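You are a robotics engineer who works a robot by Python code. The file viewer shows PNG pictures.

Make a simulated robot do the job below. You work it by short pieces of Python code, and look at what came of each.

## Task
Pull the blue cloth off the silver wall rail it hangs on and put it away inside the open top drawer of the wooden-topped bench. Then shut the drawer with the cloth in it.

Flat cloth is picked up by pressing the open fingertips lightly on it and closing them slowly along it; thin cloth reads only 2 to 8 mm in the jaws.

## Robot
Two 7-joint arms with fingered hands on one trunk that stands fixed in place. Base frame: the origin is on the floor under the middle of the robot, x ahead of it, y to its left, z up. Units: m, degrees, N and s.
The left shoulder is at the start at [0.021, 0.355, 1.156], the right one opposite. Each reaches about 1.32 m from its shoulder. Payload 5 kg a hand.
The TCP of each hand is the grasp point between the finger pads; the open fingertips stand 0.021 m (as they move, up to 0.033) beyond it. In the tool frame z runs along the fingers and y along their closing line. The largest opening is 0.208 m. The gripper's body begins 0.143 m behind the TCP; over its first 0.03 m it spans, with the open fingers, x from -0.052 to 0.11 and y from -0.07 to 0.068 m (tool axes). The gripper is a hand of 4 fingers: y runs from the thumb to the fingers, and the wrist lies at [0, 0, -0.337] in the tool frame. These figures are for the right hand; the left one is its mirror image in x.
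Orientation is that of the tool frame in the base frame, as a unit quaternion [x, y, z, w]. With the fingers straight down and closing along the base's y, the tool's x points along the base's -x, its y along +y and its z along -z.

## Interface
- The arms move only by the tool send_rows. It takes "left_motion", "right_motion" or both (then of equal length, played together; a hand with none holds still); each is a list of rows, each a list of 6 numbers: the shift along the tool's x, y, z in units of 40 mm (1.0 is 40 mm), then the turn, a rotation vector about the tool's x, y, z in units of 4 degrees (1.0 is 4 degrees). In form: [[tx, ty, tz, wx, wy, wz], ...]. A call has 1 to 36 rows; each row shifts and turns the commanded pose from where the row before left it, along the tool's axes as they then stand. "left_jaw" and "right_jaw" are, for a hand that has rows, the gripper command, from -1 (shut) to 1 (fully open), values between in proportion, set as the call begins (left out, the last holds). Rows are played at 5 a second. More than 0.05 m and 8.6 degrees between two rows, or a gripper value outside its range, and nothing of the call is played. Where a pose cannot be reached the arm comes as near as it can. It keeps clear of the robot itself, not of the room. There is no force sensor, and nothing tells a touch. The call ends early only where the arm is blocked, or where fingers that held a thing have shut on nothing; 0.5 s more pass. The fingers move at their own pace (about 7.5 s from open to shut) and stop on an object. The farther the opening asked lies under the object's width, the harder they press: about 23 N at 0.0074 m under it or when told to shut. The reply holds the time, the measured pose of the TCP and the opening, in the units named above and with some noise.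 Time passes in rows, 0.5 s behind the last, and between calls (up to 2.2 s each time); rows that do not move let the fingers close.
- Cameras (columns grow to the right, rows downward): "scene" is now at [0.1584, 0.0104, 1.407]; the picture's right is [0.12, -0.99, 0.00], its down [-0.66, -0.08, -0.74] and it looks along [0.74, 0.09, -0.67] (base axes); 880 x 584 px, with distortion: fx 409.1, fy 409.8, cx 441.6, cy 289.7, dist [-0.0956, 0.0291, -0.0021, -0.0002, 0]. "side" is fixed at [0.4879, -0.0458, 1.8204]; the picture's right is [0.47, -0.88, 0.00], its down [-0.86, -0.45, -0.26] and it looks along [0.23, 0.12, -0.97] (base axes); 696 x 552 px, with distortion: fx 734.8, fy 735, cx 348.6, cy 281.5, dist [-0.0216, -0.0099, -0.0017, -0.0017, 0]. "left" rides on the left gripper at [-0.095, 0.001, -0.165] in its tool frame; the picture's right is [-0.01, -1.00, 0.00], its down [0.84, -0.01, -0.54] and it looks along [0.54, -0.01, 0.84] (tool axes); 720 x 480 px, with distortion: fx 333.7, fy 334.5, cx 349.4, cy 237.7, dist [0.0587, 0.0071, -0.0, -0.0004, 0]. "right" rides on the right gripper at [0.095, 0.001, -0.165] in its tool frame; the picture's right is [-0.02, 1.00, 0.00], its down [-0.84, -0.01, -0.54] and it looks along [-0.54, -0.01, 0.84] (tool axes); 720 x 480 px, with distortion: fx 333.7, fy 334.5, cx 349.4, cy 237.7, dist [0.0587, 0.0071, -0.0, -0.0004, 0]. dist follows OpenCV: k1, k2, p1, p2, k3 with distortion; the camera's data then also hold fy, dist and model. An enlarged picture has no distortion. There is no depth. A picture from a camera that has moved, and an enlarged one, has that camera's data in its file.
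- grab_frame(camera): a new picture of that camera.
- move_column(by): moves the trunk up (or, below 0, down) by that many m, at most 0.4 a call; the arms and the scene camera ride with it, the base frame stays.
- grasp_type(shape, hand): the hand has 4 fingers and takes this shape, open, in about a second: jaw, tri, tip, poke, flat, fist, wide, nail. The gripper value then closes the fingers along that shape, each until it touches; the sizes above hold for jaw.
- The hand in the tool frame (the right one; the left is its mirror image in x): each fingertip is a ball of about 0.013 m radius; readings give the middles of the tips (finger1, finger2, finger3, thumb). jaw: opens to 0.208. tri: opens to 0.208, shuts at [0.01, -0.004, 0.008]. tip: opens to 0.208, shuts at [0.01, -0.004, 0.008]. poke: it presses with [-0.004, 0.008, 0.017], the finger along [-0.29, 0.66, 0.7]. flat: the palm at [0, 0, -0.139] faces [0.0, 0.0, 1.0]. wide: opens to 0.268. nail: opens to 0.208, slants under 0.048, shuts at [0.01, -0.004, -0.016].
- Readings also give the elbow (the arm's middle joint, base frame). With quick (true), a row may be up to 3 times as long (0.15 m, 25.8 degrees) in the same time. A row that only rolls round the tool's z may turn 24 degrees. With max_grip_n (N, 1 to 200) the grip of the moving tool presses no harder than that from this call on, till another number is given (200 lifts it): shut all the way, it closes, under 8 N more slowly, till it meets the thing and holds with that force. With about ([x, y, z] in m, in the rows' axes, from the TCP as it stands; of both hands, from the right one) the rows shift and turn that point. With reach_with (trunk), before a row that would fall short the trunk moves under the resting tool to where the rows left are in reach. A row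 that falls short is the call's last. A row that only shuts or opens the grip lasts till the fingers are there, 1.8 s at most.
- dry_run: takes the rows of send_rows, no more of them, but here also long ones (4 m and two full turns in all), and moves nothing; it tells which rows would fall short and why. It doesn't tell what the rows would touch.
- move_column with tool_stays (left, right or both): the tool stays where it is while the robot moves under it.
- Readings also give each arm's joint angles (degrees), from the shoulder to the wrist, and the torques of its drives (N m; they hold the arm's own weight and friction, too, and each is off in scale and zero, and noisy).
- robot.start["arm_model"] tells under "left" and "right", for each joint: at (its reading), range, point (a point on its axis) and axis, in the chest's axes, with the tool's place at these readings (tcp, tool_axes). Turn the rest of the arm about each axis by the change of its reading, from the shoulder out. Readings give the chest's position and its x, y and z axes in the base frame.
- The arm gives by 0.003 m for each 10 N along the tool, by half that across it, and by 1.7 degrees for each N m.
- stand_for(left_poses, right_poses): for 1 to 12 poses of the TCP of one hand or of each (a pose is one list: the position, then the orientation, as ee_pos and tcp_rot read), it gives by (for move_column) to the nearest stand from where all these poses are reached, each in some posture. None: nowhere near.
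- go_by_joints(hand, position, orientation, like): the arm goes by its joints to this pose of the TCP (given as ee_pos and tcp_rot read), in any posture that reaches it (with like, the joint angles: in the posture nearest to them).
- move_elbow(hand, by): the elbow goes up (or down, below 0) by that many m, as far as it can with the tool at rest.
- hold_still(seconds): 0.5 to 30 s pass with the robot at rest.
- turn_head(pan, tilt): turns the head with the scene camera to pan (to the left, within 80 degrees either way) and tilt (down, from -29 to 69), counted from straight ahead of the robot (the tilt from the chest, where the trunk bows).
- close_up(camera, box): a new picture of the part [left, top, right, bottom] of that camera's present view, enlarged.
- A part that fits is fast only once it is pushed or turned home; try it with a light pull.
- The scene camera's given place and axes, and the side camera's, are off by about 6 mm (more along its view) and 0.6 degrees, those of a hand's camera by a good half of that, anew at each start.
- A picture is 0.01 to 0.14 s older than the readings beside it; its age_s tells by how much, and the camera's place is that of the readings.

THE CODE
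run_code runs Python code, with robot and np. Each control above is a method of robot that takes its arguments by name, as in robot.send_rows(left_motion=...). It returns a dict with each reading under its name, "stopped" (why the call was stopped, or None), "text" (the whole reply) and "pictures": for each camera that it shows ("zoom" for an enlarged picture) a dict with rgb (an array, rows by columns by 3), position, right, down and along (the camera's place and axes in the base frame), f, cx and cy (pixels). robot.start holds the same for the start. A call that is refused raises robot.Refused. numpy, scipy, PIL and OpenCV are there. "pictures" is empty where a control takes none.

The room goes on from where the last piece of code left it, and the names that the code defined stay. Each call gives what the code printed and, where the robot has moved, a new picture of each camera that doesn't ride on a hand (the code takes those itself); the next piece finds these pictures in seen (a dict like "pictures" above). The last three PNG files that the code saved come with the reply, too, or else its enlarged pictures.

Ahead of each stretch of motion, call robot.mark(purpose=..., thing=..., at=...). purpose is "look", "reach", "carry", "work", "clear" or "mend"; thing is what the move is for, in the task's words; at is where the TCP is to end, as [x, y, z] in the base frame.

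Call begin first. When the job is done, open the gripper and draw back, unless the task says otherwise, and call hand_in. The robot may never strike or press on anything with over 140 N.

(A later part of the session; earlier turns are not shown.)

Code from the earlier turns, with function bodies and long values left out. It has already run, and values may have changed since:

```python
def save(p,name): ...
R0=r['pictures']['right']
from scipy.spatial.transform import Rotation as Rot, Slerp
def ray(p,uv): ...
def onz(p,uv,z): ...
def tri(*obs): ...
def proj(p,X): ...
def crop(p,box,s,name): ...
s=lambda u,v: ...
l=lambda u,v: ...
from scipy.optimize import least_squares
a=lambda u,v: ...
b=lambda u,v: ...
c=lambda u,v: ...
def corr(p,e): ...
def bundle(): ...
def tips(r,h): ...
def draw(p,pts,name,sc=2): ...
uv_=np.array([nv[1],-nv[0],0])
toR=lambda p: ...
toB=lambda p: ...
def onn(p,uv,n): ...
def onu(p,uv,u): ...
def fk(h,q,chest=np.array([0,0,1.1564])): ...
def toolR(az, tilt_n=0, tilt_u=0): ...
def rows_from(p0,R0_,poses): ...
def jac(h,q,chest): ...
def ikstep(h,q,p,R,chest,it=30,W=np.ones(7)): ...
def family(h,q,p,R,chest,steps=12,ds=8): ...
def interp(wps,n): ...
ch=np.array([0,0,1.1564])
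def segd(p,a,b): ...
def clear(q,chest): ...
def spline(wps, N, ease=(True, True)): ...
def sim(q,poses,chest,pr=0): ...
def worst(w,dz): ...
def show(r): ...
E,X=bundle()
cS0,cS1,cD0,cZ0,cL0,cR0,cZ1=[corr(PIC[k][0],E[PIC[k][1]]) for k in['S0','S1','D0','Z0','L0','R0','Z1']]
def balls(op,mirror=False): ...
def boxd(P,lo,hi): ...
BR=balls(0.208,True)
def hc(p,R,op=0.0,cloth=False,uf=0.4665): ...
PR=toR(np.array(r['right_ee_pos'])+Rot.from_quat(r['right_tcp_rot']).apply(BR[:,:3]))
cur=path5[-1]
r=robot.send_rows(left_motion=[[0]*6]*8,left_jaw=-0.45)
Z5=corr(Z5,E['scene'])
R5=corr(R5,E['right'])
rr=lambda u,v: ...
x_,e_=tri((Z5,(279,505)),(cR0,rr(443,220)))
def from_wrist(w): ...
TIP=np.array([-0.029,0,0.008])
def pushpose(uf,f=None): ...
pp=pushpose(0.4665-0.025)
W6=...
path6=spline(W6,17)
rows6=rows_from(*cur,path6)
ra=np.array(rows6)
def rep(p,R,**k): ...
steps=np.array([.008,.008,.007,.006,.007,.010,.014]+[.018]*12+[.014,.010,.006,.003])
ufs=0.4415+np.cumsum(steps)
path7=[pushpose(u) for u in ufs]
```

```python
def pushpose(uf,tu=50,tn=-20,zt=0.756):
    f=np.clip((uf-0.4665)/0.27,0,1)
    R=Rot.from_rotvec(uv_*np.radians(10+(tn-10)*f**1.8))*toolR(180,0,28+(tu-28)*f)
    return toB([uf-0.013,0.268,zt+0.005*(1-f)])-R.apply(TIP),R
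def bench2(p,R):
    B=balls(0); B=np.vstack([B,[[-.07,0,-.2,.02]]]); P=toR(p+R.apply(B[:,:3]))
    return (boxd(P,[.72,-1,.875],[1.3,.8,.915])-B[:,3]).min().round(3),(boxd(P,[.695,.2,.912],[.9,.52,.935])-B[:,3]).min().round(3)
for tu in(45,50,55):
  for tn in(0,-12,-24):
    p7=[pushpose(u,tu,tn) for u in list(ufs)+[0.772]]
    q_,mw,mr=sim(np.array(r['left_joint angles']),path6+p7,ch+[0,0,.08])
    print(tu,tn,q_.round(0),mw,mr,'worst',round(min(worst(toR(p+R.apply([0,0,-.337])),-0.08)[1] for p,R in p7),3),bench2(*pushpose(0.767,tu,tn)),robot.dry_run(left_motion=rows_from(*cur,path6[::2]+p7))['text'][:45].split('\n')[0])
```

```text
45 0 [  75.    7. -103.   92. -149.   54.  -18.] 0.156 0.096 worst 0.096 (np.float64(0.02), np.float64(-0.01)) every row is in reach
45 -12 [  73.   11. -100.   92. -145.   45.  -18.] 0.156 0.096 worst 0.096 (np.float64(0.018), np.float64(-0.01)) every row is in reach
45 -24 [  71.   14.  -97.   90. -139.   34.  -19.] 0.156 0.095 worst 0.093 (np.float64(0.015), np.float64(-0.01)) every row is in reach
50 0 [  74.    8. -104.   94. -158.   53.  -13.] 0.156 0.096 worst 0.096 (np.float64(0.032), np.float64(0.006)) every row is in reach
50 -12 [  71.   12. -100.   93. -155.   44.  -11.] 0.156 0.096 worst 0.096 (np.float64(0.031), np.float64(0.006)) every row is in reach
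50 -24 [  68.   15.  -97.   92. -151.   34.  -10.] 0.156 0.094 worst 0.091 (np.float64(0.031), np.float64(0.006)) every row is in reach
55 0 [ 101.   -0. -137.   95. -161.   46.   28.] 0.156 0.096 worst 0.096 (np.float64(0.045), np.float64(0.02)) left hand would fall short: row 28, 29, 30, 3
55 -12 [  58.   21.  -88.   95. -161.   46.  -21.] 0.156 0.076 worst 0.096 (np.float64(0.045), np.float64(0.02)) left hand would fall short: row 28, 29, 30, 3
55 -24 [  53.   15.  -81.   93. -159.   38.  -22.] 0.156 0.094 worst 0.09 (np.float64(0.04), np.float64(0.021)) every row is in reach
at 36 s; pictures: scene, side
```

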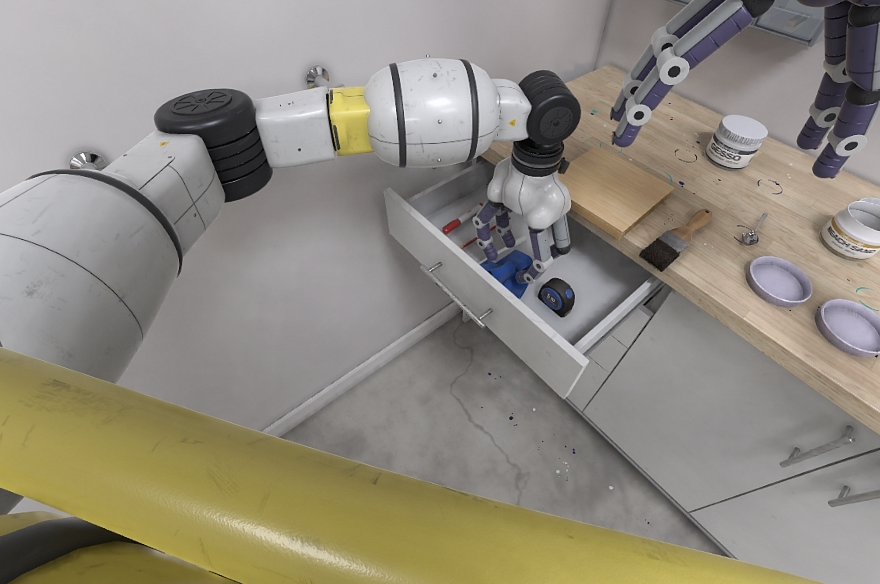

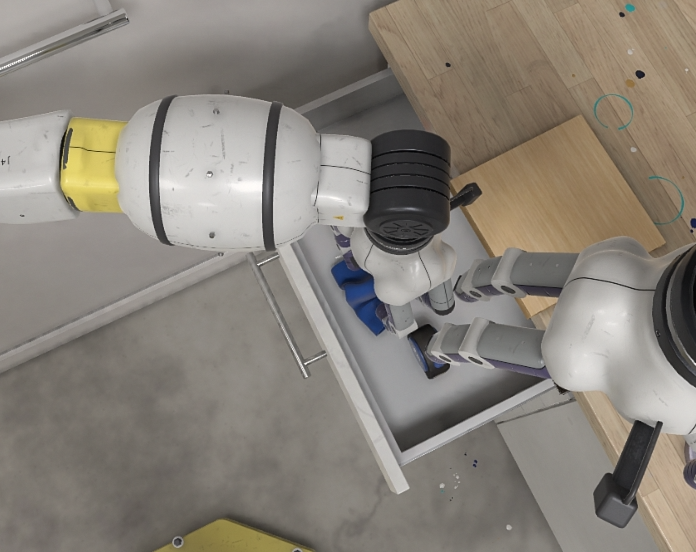

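```python
def pushpose(uf,tu=62,tn=-8,zt=0.772):
    f=np.clip((uf-0.4665)/0.27,0,1)
    R=Rot.from_rotvec(uv_*np.radians(10+(tn-10)*f**1.8))*toolR(180,0,30+(tu-30)*f)
    return toB([uf-0.013,0.268,zt+0.007*(1-f)])-R.apply(TIP),R
DZ=0.16
pp=pushpose(0.4415); top=(pp[0]+[0,0,DZ],pp[1])
so=least_squares(lambda x:(toolR(*x).inv()*pp[1]).as_rotvec(),[178,10,30]); print(so.x,toR(top[0]))
W6=[list(toR(cur[0]))+[184,0,0]]+[from_wrist(w) for w in [[0.575,0.46,0.895,186,0,1],[0.47,0.368,0.93,188,2,8],[0.35,0.262,0.935,183,7,19]]]+[list(toR(top[0]))+list(so.x)]
path6=spline(W6,15); rows6=rows_from(*cur,path6); ra=np.array(rows6)
print(np.linalg.norm(ra[:,:3],axis=1).max()*.04,np.linalg.norm(ra[:,3:],axis=1).max()*4)
for i,(p,R) in enumerate(path6): rep(p,R,op=max(0,0.058-i*.005))
q6,*_=sim(np.array(r['left_joint angles']),path6,ch+[0,0,.08],3)
print('column',[np.round(clear(q6,ch+[0,0,.08-d_]),3) for d_ in np.linspace(0,DZ,5)])
PR_hi=PR.copy(); PR=PR_hi-[0,0,DZ]
for tu in(58,60,62,65):
  for tn in(0,-12,-24):
    p7=[pushpose(u,tu,tn) for u in list(ufs)+[0.772]]
    q_,mw,mr=sim(q6,p7,ch+[0,0,.08-DZ])
    print(tu,tn,q_.round(0),mw,mr,'worst',round(min(worst(toR(p+R.apply([0,0,-.337])),DZ-0.08)[1] for p,R in p7),3),bench2(*pushpose(0.767,tu,tn)),'right',round(min(hc(p,R)['right'] for p,R in p7),3),'handle',round(min(hc(p,R,uf=u)['handle'] for u,(p,R) in zip(ufs,p7)),3))
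PR=PR_hi
print(robot.dry_run(left_motion=rows6)['text'])
```

```text
[177.3142   9.0655  30.1412] [0.3994 0.2693 0.9315]
0.029728871035686794 5.024871833249308
[0.592 0.466 0.825] [0.592 0.466 1.162] [0.19  0.111] {'front': 0.042, 'handle': 0.079, 'bench': 0.035, 'right': 0.064}
[0.591 0.467 0.84 ] [0.591 0.467 1.177] [0.188 0.11 ] {'front': 0.042, 'handle': 0.083, 'bench': 0.045, 'right': 0.06}
[0.589 0.467 0.862] [0.587 0.467 1.199] [0.185 0.11 ] {'front': 0.041, 'handle': 0.09, 'bench': 0.046, 'right': 0.055}
[0.583 0.462 0.891] [0.578 0.462 1.228] [0.179 0.107] {'front': 0.043, 'handle': 0.1, 'bench': 0.053, 'right': 0.048}
[0.568 0.446 0.911] [0.556 0.445 1.248] [0.172 0.102] {'front': 0.04, 'handle': 0.106, 'bench': 0.069, 'right': 0.037}
[0.55  0.425 0.922] [0.528 0.421 1.258] [0.164 0.095] {'front': 0.037, 'handle': 0.105, 'bench': 0.087, 'right': 0.026}
[0.533 0.402 0.927] [0.498 0.394 1.262] [0.159 0.09 ] {'front': 0.036, 'handle': 0.103, 'bench': 0.106, 'right': 0.025}
[0.516 0.378 0.93 ] [0.468 0.366 1.264] [0.157 0.088] {'front': 0.038, 'handle': 0.101, 'bench': 0.124, 'right': 0.019}
[0.5   0.353 0.933] [0.436 0.334 1.263] [0.159 0.089] {'front': 0.039, 'handle': 0.102, 'bench': 0.142, 'right': 0.028}
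[0.483 0.328 0.934] [0.4   0.299 1.26 ] [0.163 0.092] {'front': 0.039, 'handle': 0.109, 'bench': 0.161, 'right': 0.035}
[0.464 0.306 0.935] [0.358 0.267 1.253] [0.166 0.095] {'front': 0.043, 'handle': 0.117, 'bench': 0.182, 'right': 0.041}
[0.439 0.289 0.934] [0.31  0.244 1.242] [0.167 0.096] {'front': 0.056, 'handle': 0.125, 'bench': 0.207, 'right': 0.071}
[0.42  0.278 0.933] [0.271 0.23  1.231] [0.168 0.093] {'front': 0.059, 'handle': 0.132, 'bench': 0.227, 'right': 0.101}
[0.406 0.272 0.932] [0.244 0.222 1.223] [0.169 0.092] {'front': 0.063, 'handle': 0.137, 'bench': 0.241, 'right': 0.123}
[0.399 0.269 0.932] [0.231 0.219 1.219] [0.17  0.092] {'front': 0.066, 'handle': 0.139, 'bench': 0.249, 'right': 0.134}
2 [0.589 0.467 0.862] [ 85.  14. -87.  80. -95.  90. -55.] [0.16  0.666 1.197] 0.186 0.12 0.0
5 [0.55  0.425 0.922] [ 88.  17. -85.  93. -95.  92. -44.] [0.139 0.687 1.224] 0.165 0.121 0.0
8 [0.5   0.353 0.933] [  89.   19.  -86.  109. -100.   90.  -29.] [0.132 0.693 1.23 ] 0.159 0.123 0.0
11 [0.439 0.289 0.934] [  90.   17.  -90.  127. -113.   91.  -15.] [0.142 0.685 1.24 ] 0.167 0.136 0.0
14 [0.399 0.269 0.932] [  91.   17.  -93.  137. -123.   94.   -9.] [0.145 0.682 1.239] 0.17 0.136 0.0
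column [array([0.17 , 0.136]), array([0.17 , 0.108]), array([0.17 , 0.089]), array([0.17 , 0.084]), array([0.17 , 0.095])]
58 0 [  80.   11.  -96.  104. -158.   60.  -13.] 0.171 0.096 worst 0.089 (np.float64(0.051), np.float64(0.029)) right 0.068 handle 0.035
58 -12 [  76.   15.  -92.  104. -156.   53.  -10.] 0.166 0.096 worst 0.089 (np.float64(0.039), np.float64(0.029)) right 0.061 handle 0.03
58 -24 [  71.   17.  -87.  104. -154.   46.   -8.] 0.155 0.096 worst 0.081 (np.float64(0.029), np.float64(0.029)) right 0.056 handle 0.026
60 0 [  99.    5. -118.  105. -160.   52.   14.] 0.171 0.096 worst 0.089 (np.float64(0.054), np.float64(0.034)) right 0.07 handle 0.036
60 -12 [  74.   15.  -91.  105. -160.   53.   -9.] 0.165 0.096 worst 0.089 (np.float64(0.042), np.float64(0.034)) right 0.063 handle 0.031
60 -24 [  70.   17.  -88.  104. -158.   46.   -5.] 0.154 0.096 worst 0.081 (np.float64(0.031), np.float64(0.034)) right 0.058 handle 0.027
62 0 [  96.   12. -115.  105. -161.   55.    8.] 0.171 0.096 worst 0.089 (np.float64(0.057), np.float64(0.039)) right 0.072 handle 0.036
62 -12 [  80.   19.  -98.  105. -161.   51.   -1.] 0.132 0.096 worst 0.089 (np.float64(0.044), np.float64(0.039)) right 0.065 handle 0.031
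62 -24 [  53.   14.  -70.  105. -160.   51.  -24.] 0.153 0.096 worst 0.081 (np.float64(0.033), np.float64(0.039)) right 0.06 handle 0.028
65 0 [ 111.   10. -132.  107. -161.   53.   25.] 0.171 0.096 worst 0.089 (np.float64(0.06), np.float64(0.047)) right 0.075 handle 0.037
65 -12 [  64.   28.  -82.  107. -161.   55.  -16.] 0.1 0.096 worst 0.089 (np.float64(0.047), np.float64(0.047)) right 0.069 handle 0.033
65 -24 [  29.    8.  -46.  106. -161.   56.  -51.] 0.153 0.096 worst 0.081 (np.float64(0.037), np.float64(0.048)) right 0.064 handle 0.03
every row is in reach
left fingertips at the last pose, as now bent (base frame): [[0.528, -0.004, 0.946], [0.491, 0.031, 0.918], [0.442, -0.036, 0.903], [0.48, -0.07, 0.932]]
at 36 s; pictures: scene, side
```

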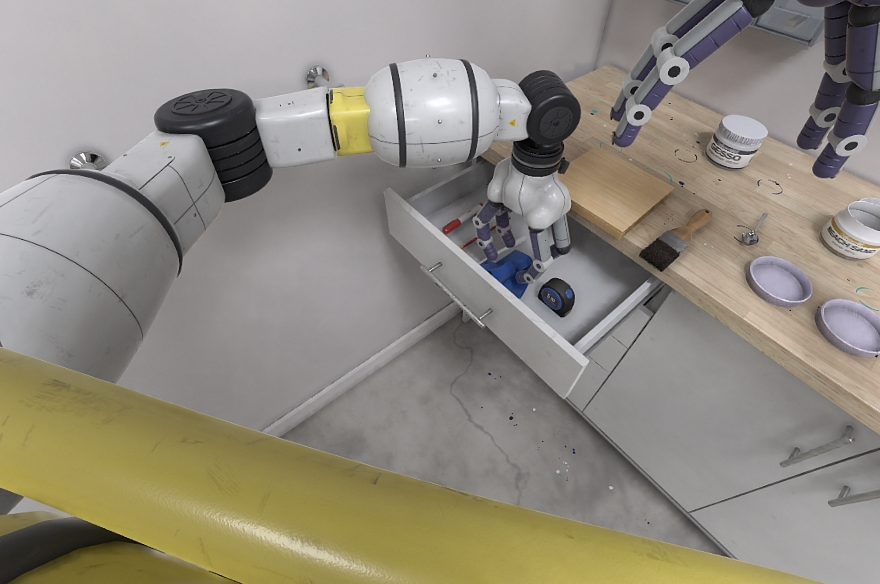

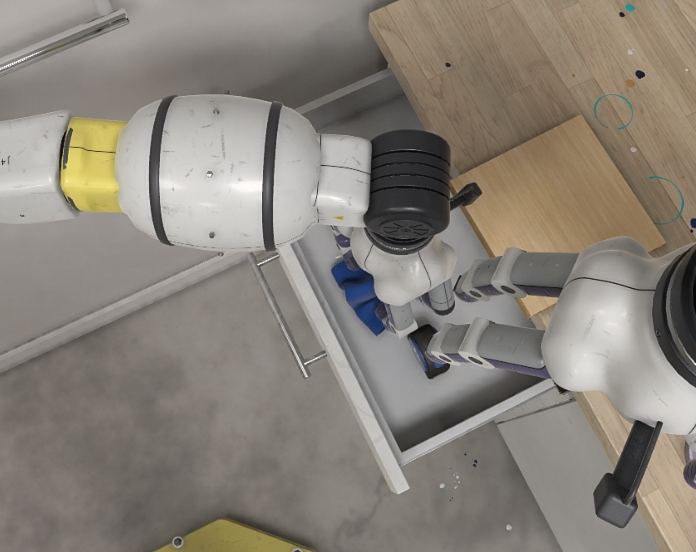

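```python
def pushpose(uf,tu=58,tn=-3,zt=0.770):
    f=np.clip((uf-0.4665)/0.28,0,1)
    R=Rot.from_rotvec(uv_*np.radians(10+(tn-10)*f**1.8))*toolR(180,0,27+(tu-27)*f)
    return toB([uf-0.013,0.258,zt+0.007*(1-f)])-R.apply(TIP),R
pp=pushpose(0.4415); top=(pp[0]+[0,0,DZ],pp[1])
so=least_squares(lambda x:(toolR(*x).inv()*pp[1]).as_rotvec(),[178,10,30])
W6=[list(toR(cur[0]))+[184,0,0]]+[from_wrist(w) for w in [[0.575,0.46,0.895,186,0,1],[0.47,0.368,0.93,188,2,7],[0.35,0.255,0.935,183,7,17]]]+[list(toR(top[0]))+list(so.x)]
path6=spline(W6,15); rows6=rows_from(*cur,path6)
print(min(hc(p,R,0.03)['right'] for p,R in path6),min(hc(p,R,0.03)['front'] for p,R in path6))
d=robot.dry_run(left_motion=rows6); assert 'every row is in reach' in d['text']
robot.mark(purpose="reach",thing="top drawer",at=[float(v) for v in pp[0]])
r=robot.send_rows(left_motion=rows6,left_jaw=-1); cur=path6[-1]; show(r)
assert r['stopped'] is None and toR(r['left_elbow'])[1]<0.685
S6=robot.grab_frame(camera="scene")['pictures']['scene']
r=robot.move_column(by=-DZ); show(r)
cur=(np.array(r['left_ee_pos']),Rot.from_quat(r['left_tcp_rot']))
save(robot.grab_frame(camera="left")['pictures']['left'],'a.png')
save(robot.grab_frame(camera="right")['pictures']['right'],'b.png')
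path7=[pushpose(u) for u in ufs]
print(robot.dry_run(left_motion=rows_from(*cur,path7+[pushpose(0.775)]))['text'])
```

```text
0.018989958696816047 0.036241913259705195
stopped None t 39.1
L tcp(room) [0.398  0.2591 0.9318] open 0.0 q [90.9, 14.8, -92.2, 134.9, -119.2, 94.3, -8.9] tau [48.55, 2.75, 31.46, 0.73, -1.97, 1.48, -0.04]
elbow(room) [0.1589 0.6702 1.2437] chest [-0.0003, -0.0003, 1.2368] R tcp [0.6334 0.2314 1.2146]
tips tool [[-0.029, 0.0101, 0.0091], [0.0287, 0.0101, 0.0075], [0.0291, -0.0116, 0.0081], [-0.0285, -0.0112, 0.0073]]
tips room [[0.428, 0.2682, 0.9388], [0.376, 0.2725, 0.914], [0.376, 0.2512, 0.9095], [0.4267, 0.2469, 0.9364]]
stopped None t 41.6
L tcp(room) [0.4005 0.2587 0.7714] open 0.0 q [88.9, 14.5, -89.8, 134.9, -119.7, 97.1, -10.2] tau [47.84, 2.88, 30.18, 0.99, -2.05, 1.45, -0.12]
elbow(room) [0.1593 0.6686 1.06  ] chest [0.0034, -0.0, 1.0758] R tcp [0.6352 0.2319 1.0558]
tips tool [[-0.0293, 0.01, 0.0076], [0.0287, 0.0101, 0.0075], [0.0294, -0.0129, 0.0073], [-0.0285, -0.0112, 0.0073]]
tips room [[0.43, 0.2674, 0.7797], [0.3784, 0.272, 0.7537], [0.3777, 0.2493, 0.7495], [0.4292, 0.2466, 0.7759]]
every row is in reach
left fingertips at the last pose, as now bent (base frame): [[0.772, -0.232, 0.769], [0.746, -0.216, 0.72], [0.732, -0.234, 0.721], [0.759, -0.249, 0.77]]
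at 42 s; pictures: scene, side, a.png, b.png
```

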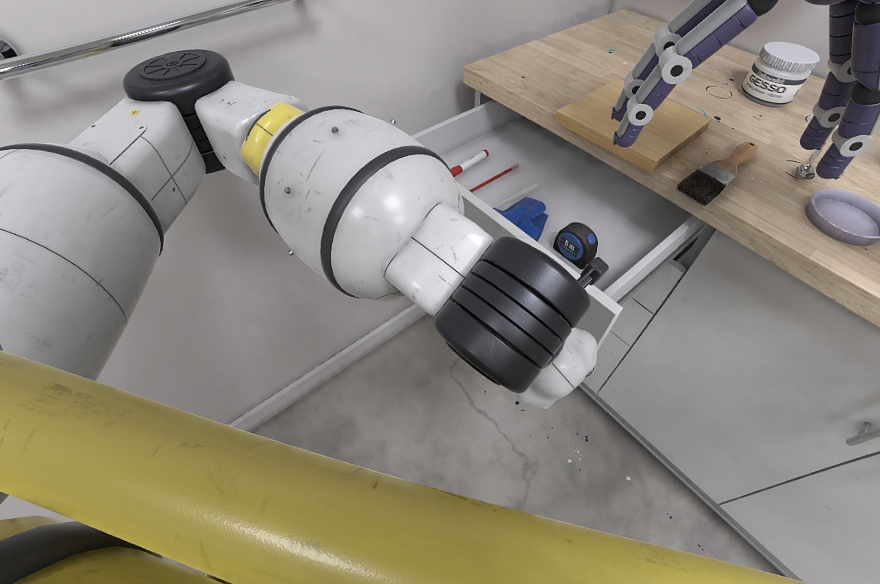

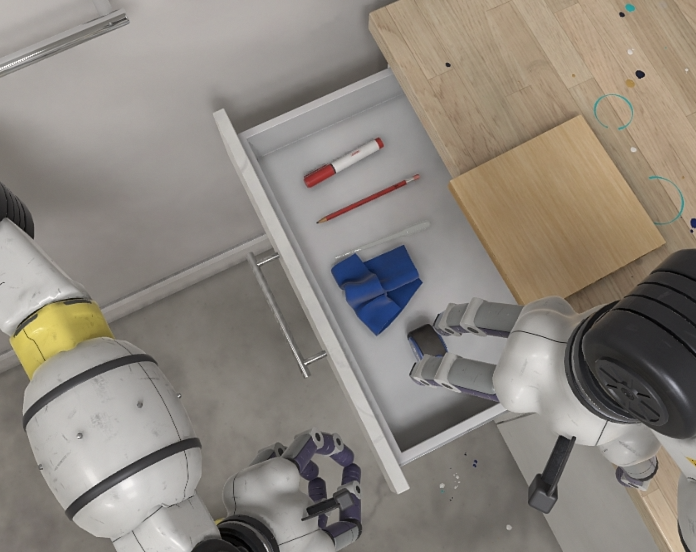

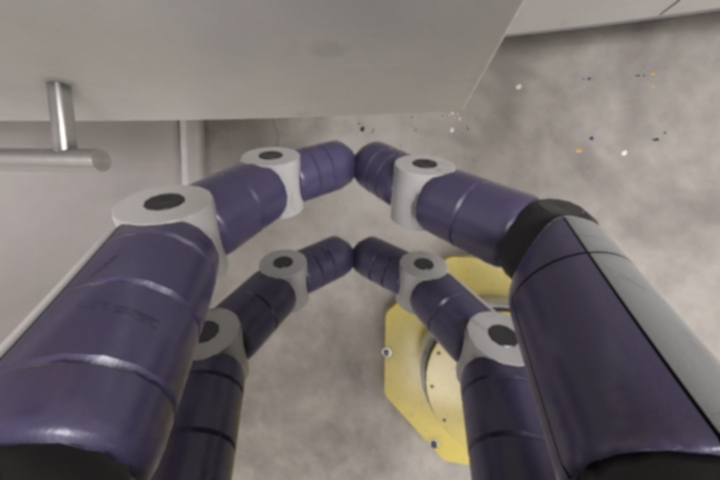

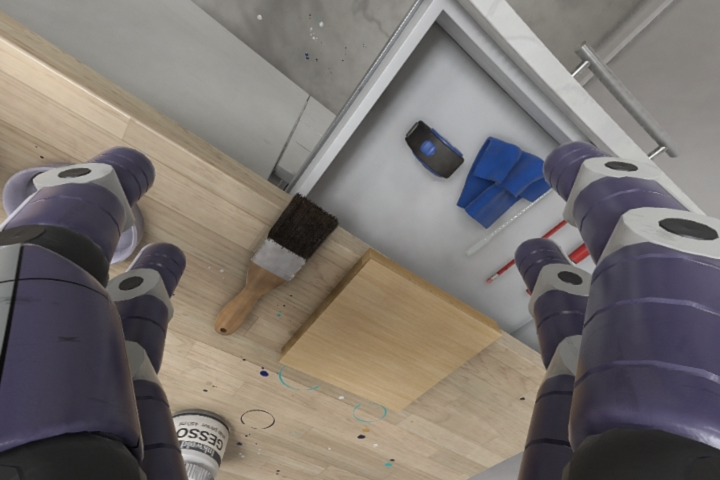

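```python
steps=np.array([.006,.008,.007,.006,.007,.010,.014]+[.0185]*12+[.014,.010,.006,.003]); ufs=0.4425+np.cumsum(steps); print(ufs[-1])
path7=[pushpose(u) for u in ufs]; rows7=rows_from(*cur,path7)
d=robot.dry_run(left_motion=rows7); assert 'every row is in reach' in d['text']
robot.mark(purpose="work",thing="top drawer",at=[float(v) for v in pushpose(0.767)[0]])
r=robot.send_rows(left_motion=rows7); cur=path7[-1]; show(r); print('cmd',toR(cur[0]),np.degrees((cur[1].inv()*Rot.from_quat(r['left_tcp_rot'])).as_rotvec()))
L7=robot.grab_frame(camera="left")['pictures']['left']; save(L7,'a.png')
R7=robot.grab_frame(camera="right")['pictures']['right']; save(R7,'b.png')
```

```text
0.7555000000000001
stopped None t 46.7
L tcp(room) [0.7177 0.2558 0.7493] open 0.0 q [77.0, 12.8, -93.3, 107.3, -158.7, 61.3, -13.7] tau [59.98, -3.1, 40.57, 9.19, -2.81, -0.18, -0.02]
elbow(room) [0.1597 0.6521 0.9562] chest [0.0024, 0.0002, 1.0751] R tcp [0.6349 0.2307 1.0551]
tips tool [[-0.0291, 0.0098, 0.009], [0.0288, 0.009, 0.008], [0.029, -0.0106, 0.0081], [-0.0287, -0.0099, 0.0083]]
tips room [[0.7408, 0.2664, 0.7687], [0.7092, 0.2633, 0.7202], [0.7091, 0.2437, 0.721], [0.7399, 0.2468, 0.7697]]
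cmd [0.7203 0.2569 0.7497] [0.1715 0.0975 0.2135]
at 47 s; pictures: scene, side, a.png, b.png
```

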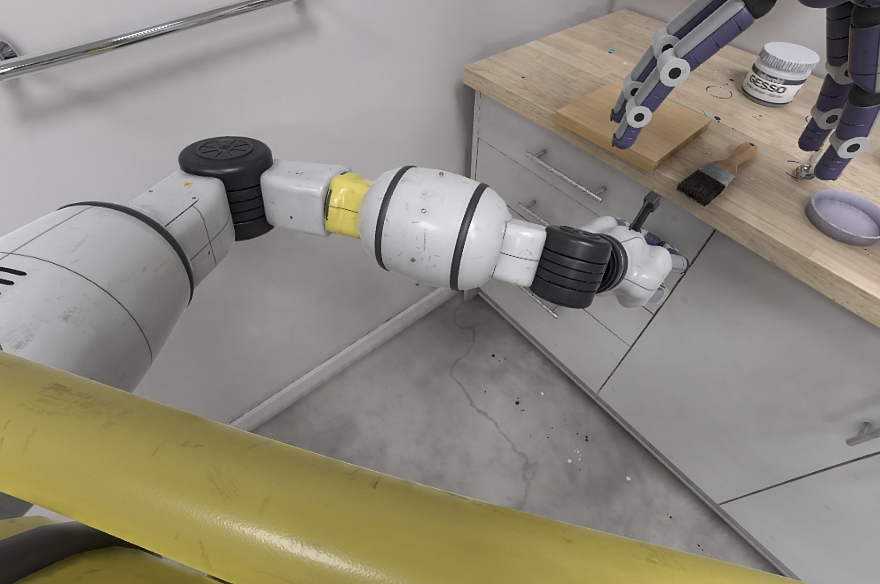

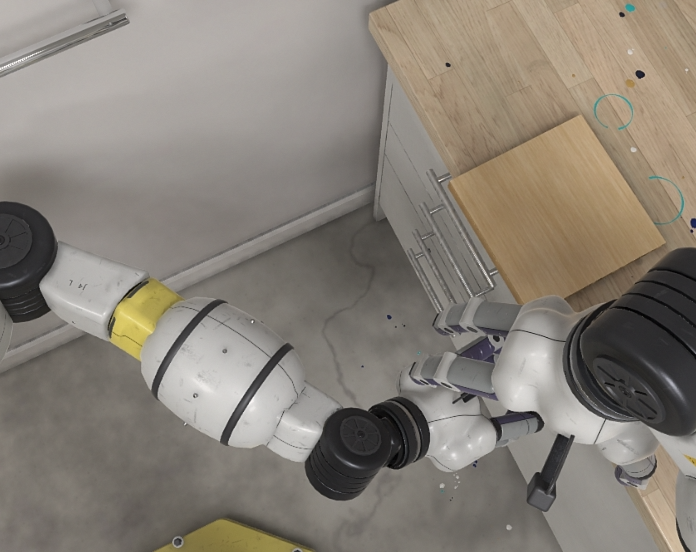

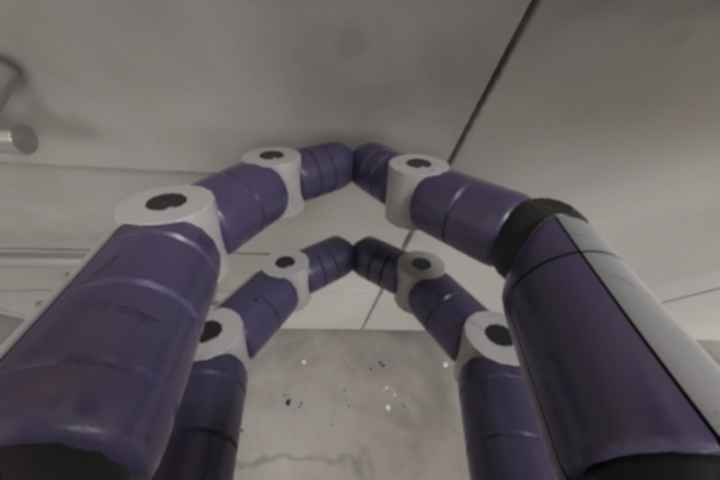

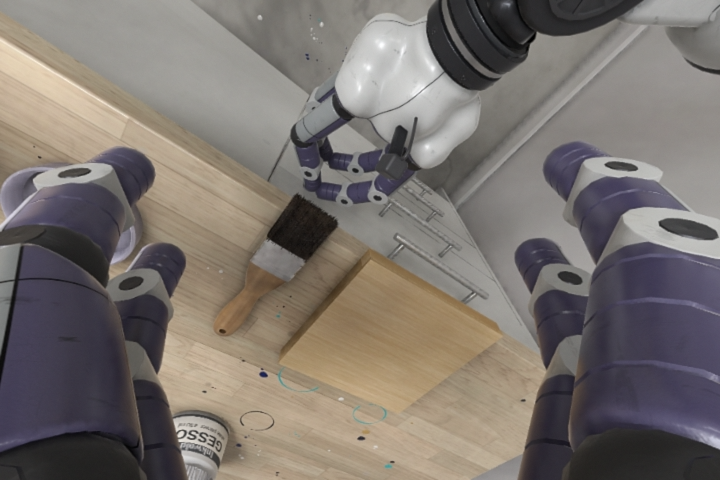

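```python
Za=robot.close_up(camera="side",box=[350,50,470,170])['pictures']['zoom']; save(Za,'a.png')
Zb=robot.close_up(camera="right",box=[370,170,550,340])['pictures']['zoom']; save(Zb,'b.png')
Zc=robot.close_up(camera="side",box=[390,155,550,315])['pictures']['zoom']; save(Zc,'c.png')
```

```text
at 47 s; pictures: a.png, b.png, c.png
```

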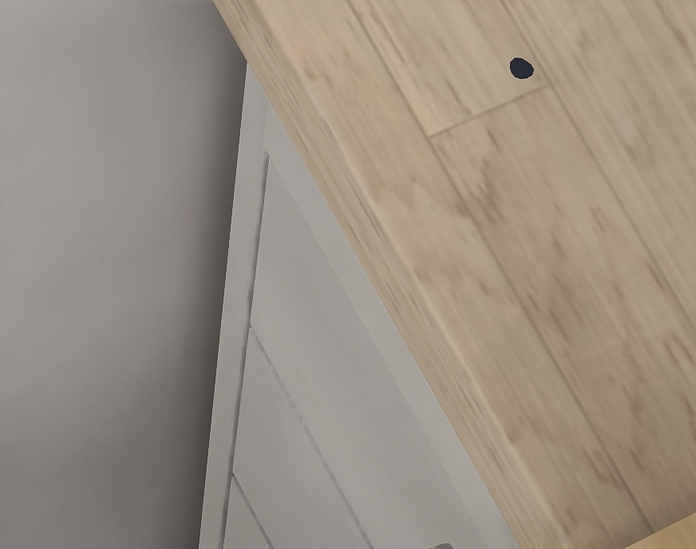

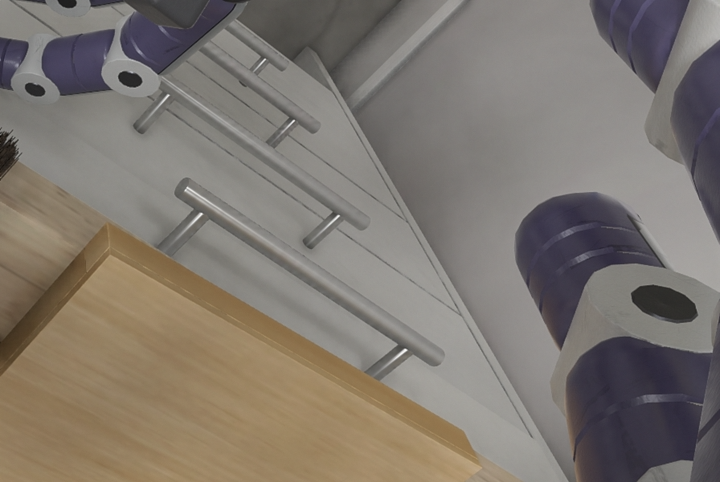

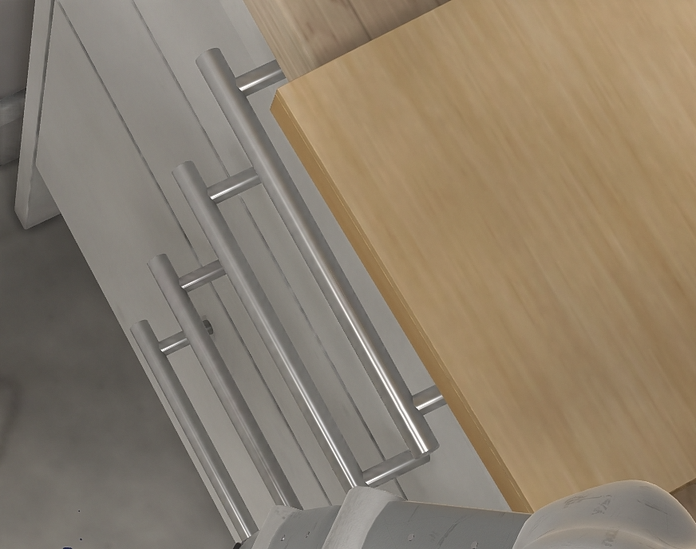

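```python
path8=[(cur[0]+uv_*d_,cur[1]) for d_ in(0.002,0.004,0.005)]
robot.mark(purpose="work",thing="top drawer",at=[float(v) for v in path8[-1][0]])
r=robot.send_rows(left_motion=rows_from(*cur,path8)); cur=path8[-1]; show(r); print('cmd',toR(cur[0]))
Za2=robot.close_up(camera="side",box=[350,50,470,170])['pictures']['zoom']; save(Za2,'a.png')
Zb2=robot.close_up(camera="right",box=[370,170,550,340])['pictures']['zoom']; save(Zb2,'b.png')
Zc2=robot.close_up(camera="side",box=[390,155,550,315])['pictures']['zoom']; save(Zc2,'c.png')
```

```text
stopped None t 47.8
L tcp(room) [0.7228 0.257  0.7491] open 0.0029 q [77.0, 12.4, -93.3, 106.5, -158.5, 60.9, -14.0] tau [60.24, -3.1, 38.94, 9.46, -2.75, 0.08, -0.02]
elbow(room) [0.1634 0.6509 0.9541] chest [0.0024, 0.0002, 1.0751] R tcp [0.6349 0.2307 1.0552]
tips tool [[-0.0286, 0.0097, 0.0078], [0.0293, 0.0104, 0.0067], [0.0292, -0.0133, 0.0068], [-0.029, -0.0128, 0.0075]]
tips room [[0.7446, 0.2676, 0.7687], [0.7129, 0.266, 0.7202], [0.7129, 0.2423, 0.7215], [0.7445, 0.2451, 0.7703]]
cmd [0.7253 0.2569 0.7497]
at 48 s; pictures: scene, side, a.png, b.png, c.png
```

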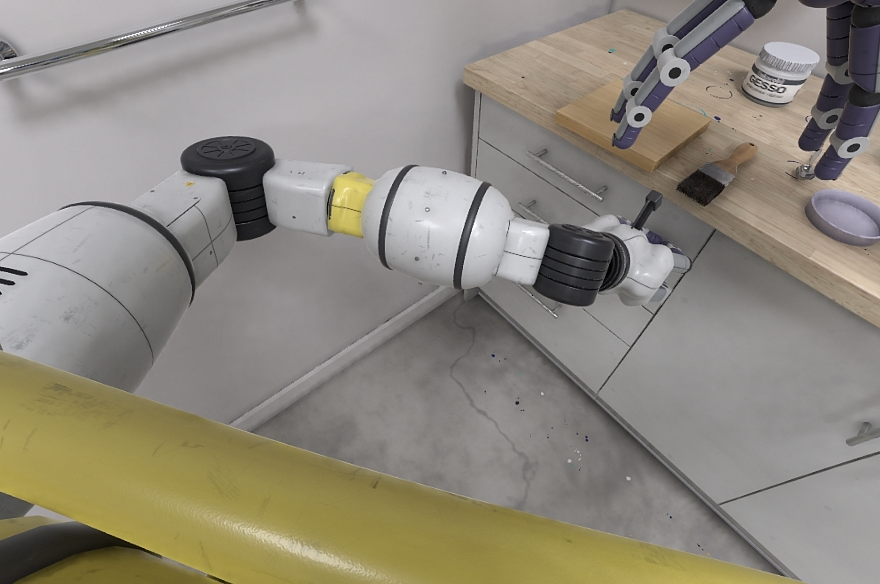

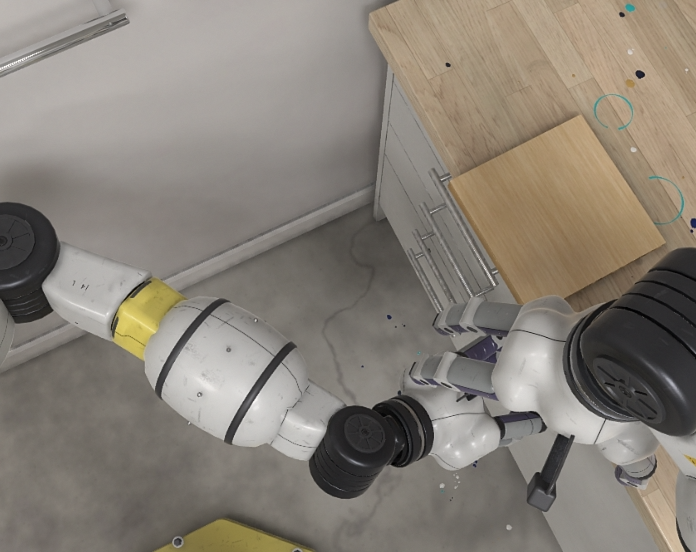

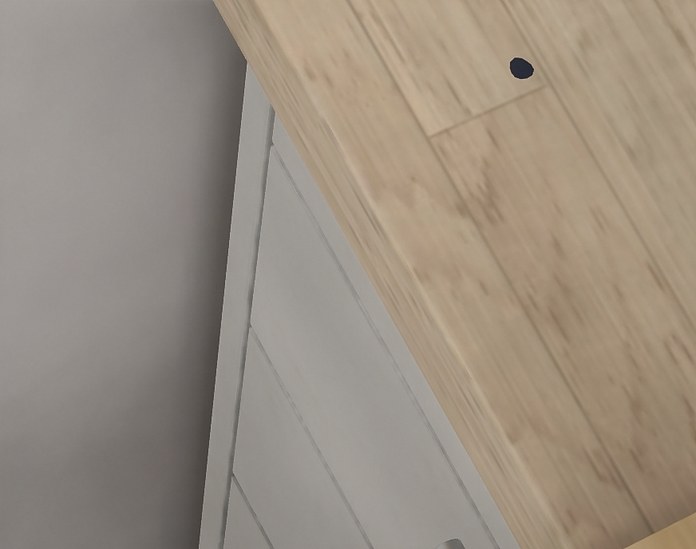

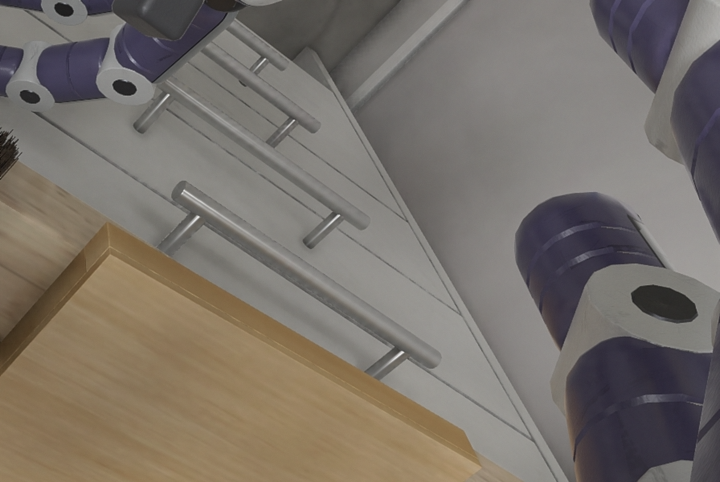

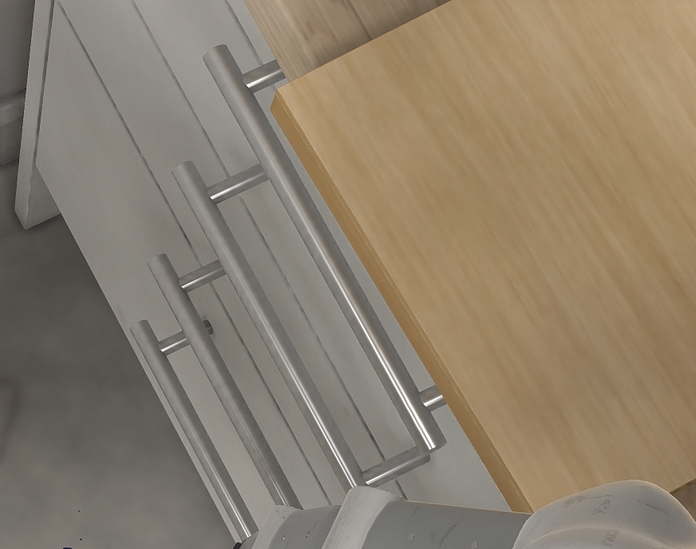

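```python
back=0.7605-np.cumsum([.008,.014,.02,.024,.024,.024,.022,.018,.012,.006])
path9=[pushpose(u) for u in back]; rows9=rows_from(*cur,path9)
PR=toR(np.array(r['right_ee_pos'])+Rot.from_quat(r['right_tcp_rot']).apply(BR[:,:3]))
print(hc(*path9[-1],op=0.208,uf=0.758),min(worst(toR(p+R.apply([0,0,-.337])),0.08)[1] for p,R in path9))
d=robot.dry_run(left_motion=rows9); assert 'every row is in reach' in d['text']
robot.mark(purpose="clear",thing="top drawer",at=[float(v) for v in path9[-1][0]])
r=robot.send_rows(left_motion=rows9,left_jaw=1); cur=path9[-1]; show(r)
save(robot.close_up(camera="side",box=[390,155,550,315])['pictures']['zoom'],'a.png')
save(robot.close_up(camera="scene",box=[450,60,780,320])['pictures']['zoom'],'b.png')
```

```text
{'front': np.float64(0.16949999999999987), 'handle': np.float64(0.12402672459383145), 'bench': np.float64(0.12783939067846192), 'right': np.float64(0.0745011417488383)} 0.10681847417550554
stopped None t 50.2
L tcp(room) [0.5462 0.2588 0.7624] open 0.2077 q [85.4, 14.5, -93.4, 124.1, -138.0, 83.9, -16.4] tau [53.05, -0.01, 35.25, 3.95, -2.38, 0.92, -0.1]
elbow(room) [0.1598 0.6704 1.0277] chest [0.0024, 0.0002, 1.0755] R tcp [0.6349 0.2306 1.0551]
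tips tool [[-0.029, 0.1166, 0.0087], [0.029, 0.1161, 0.0079], [0.0291, -0.1161, 0.0084], [-0.0284, -0.1161, 0.0085]]
tips room [[0.5743, 0.3728, 0.7894], [0.5299, 0.3772, 0.7523], [0.5293, 0.1469, 0.7226], [0.5729, 0.142, 0.7598]]
at 50 s; pictures: scene, side, a.png, b.png
```

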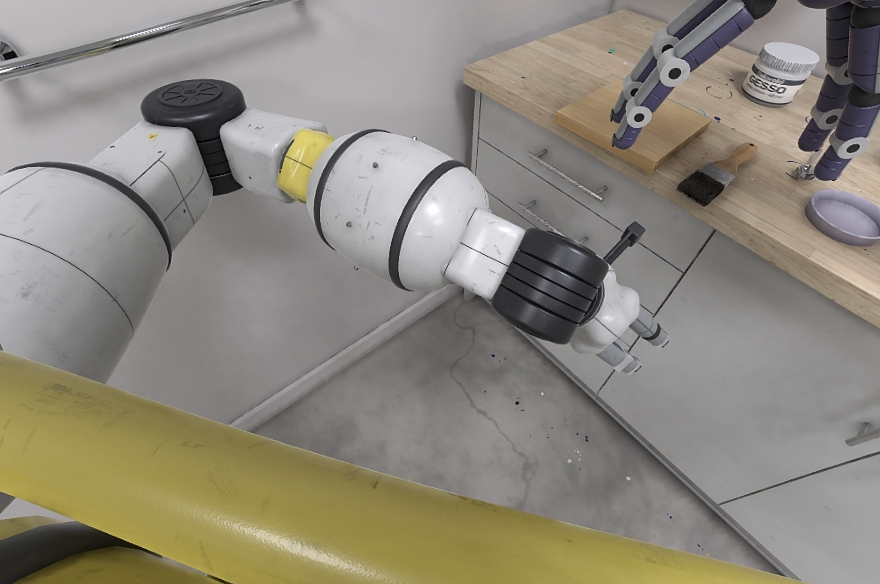

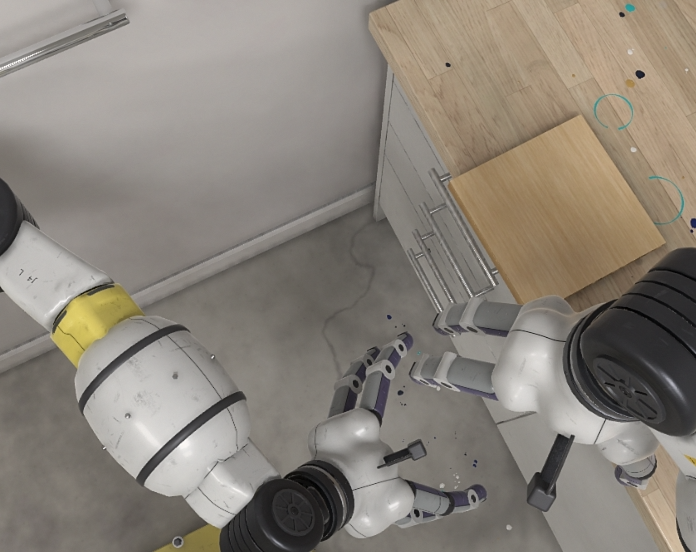

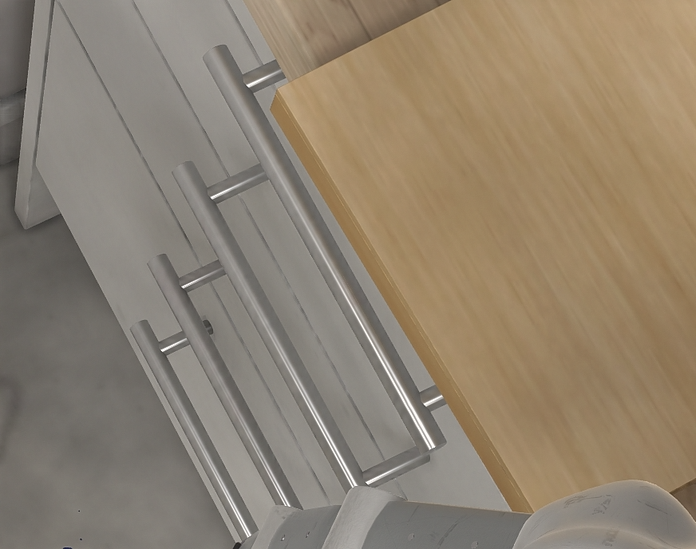

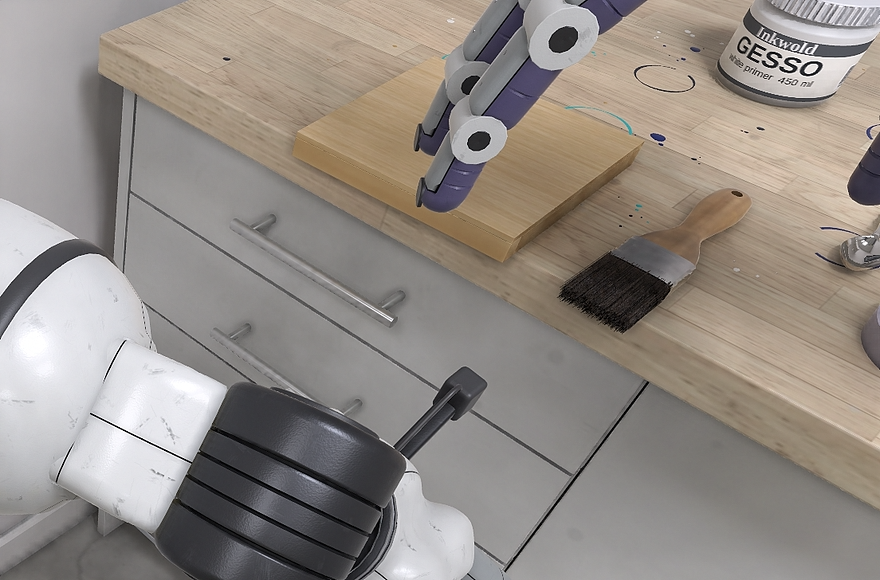

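Request:
hand_in()

```text
Handed in.
```

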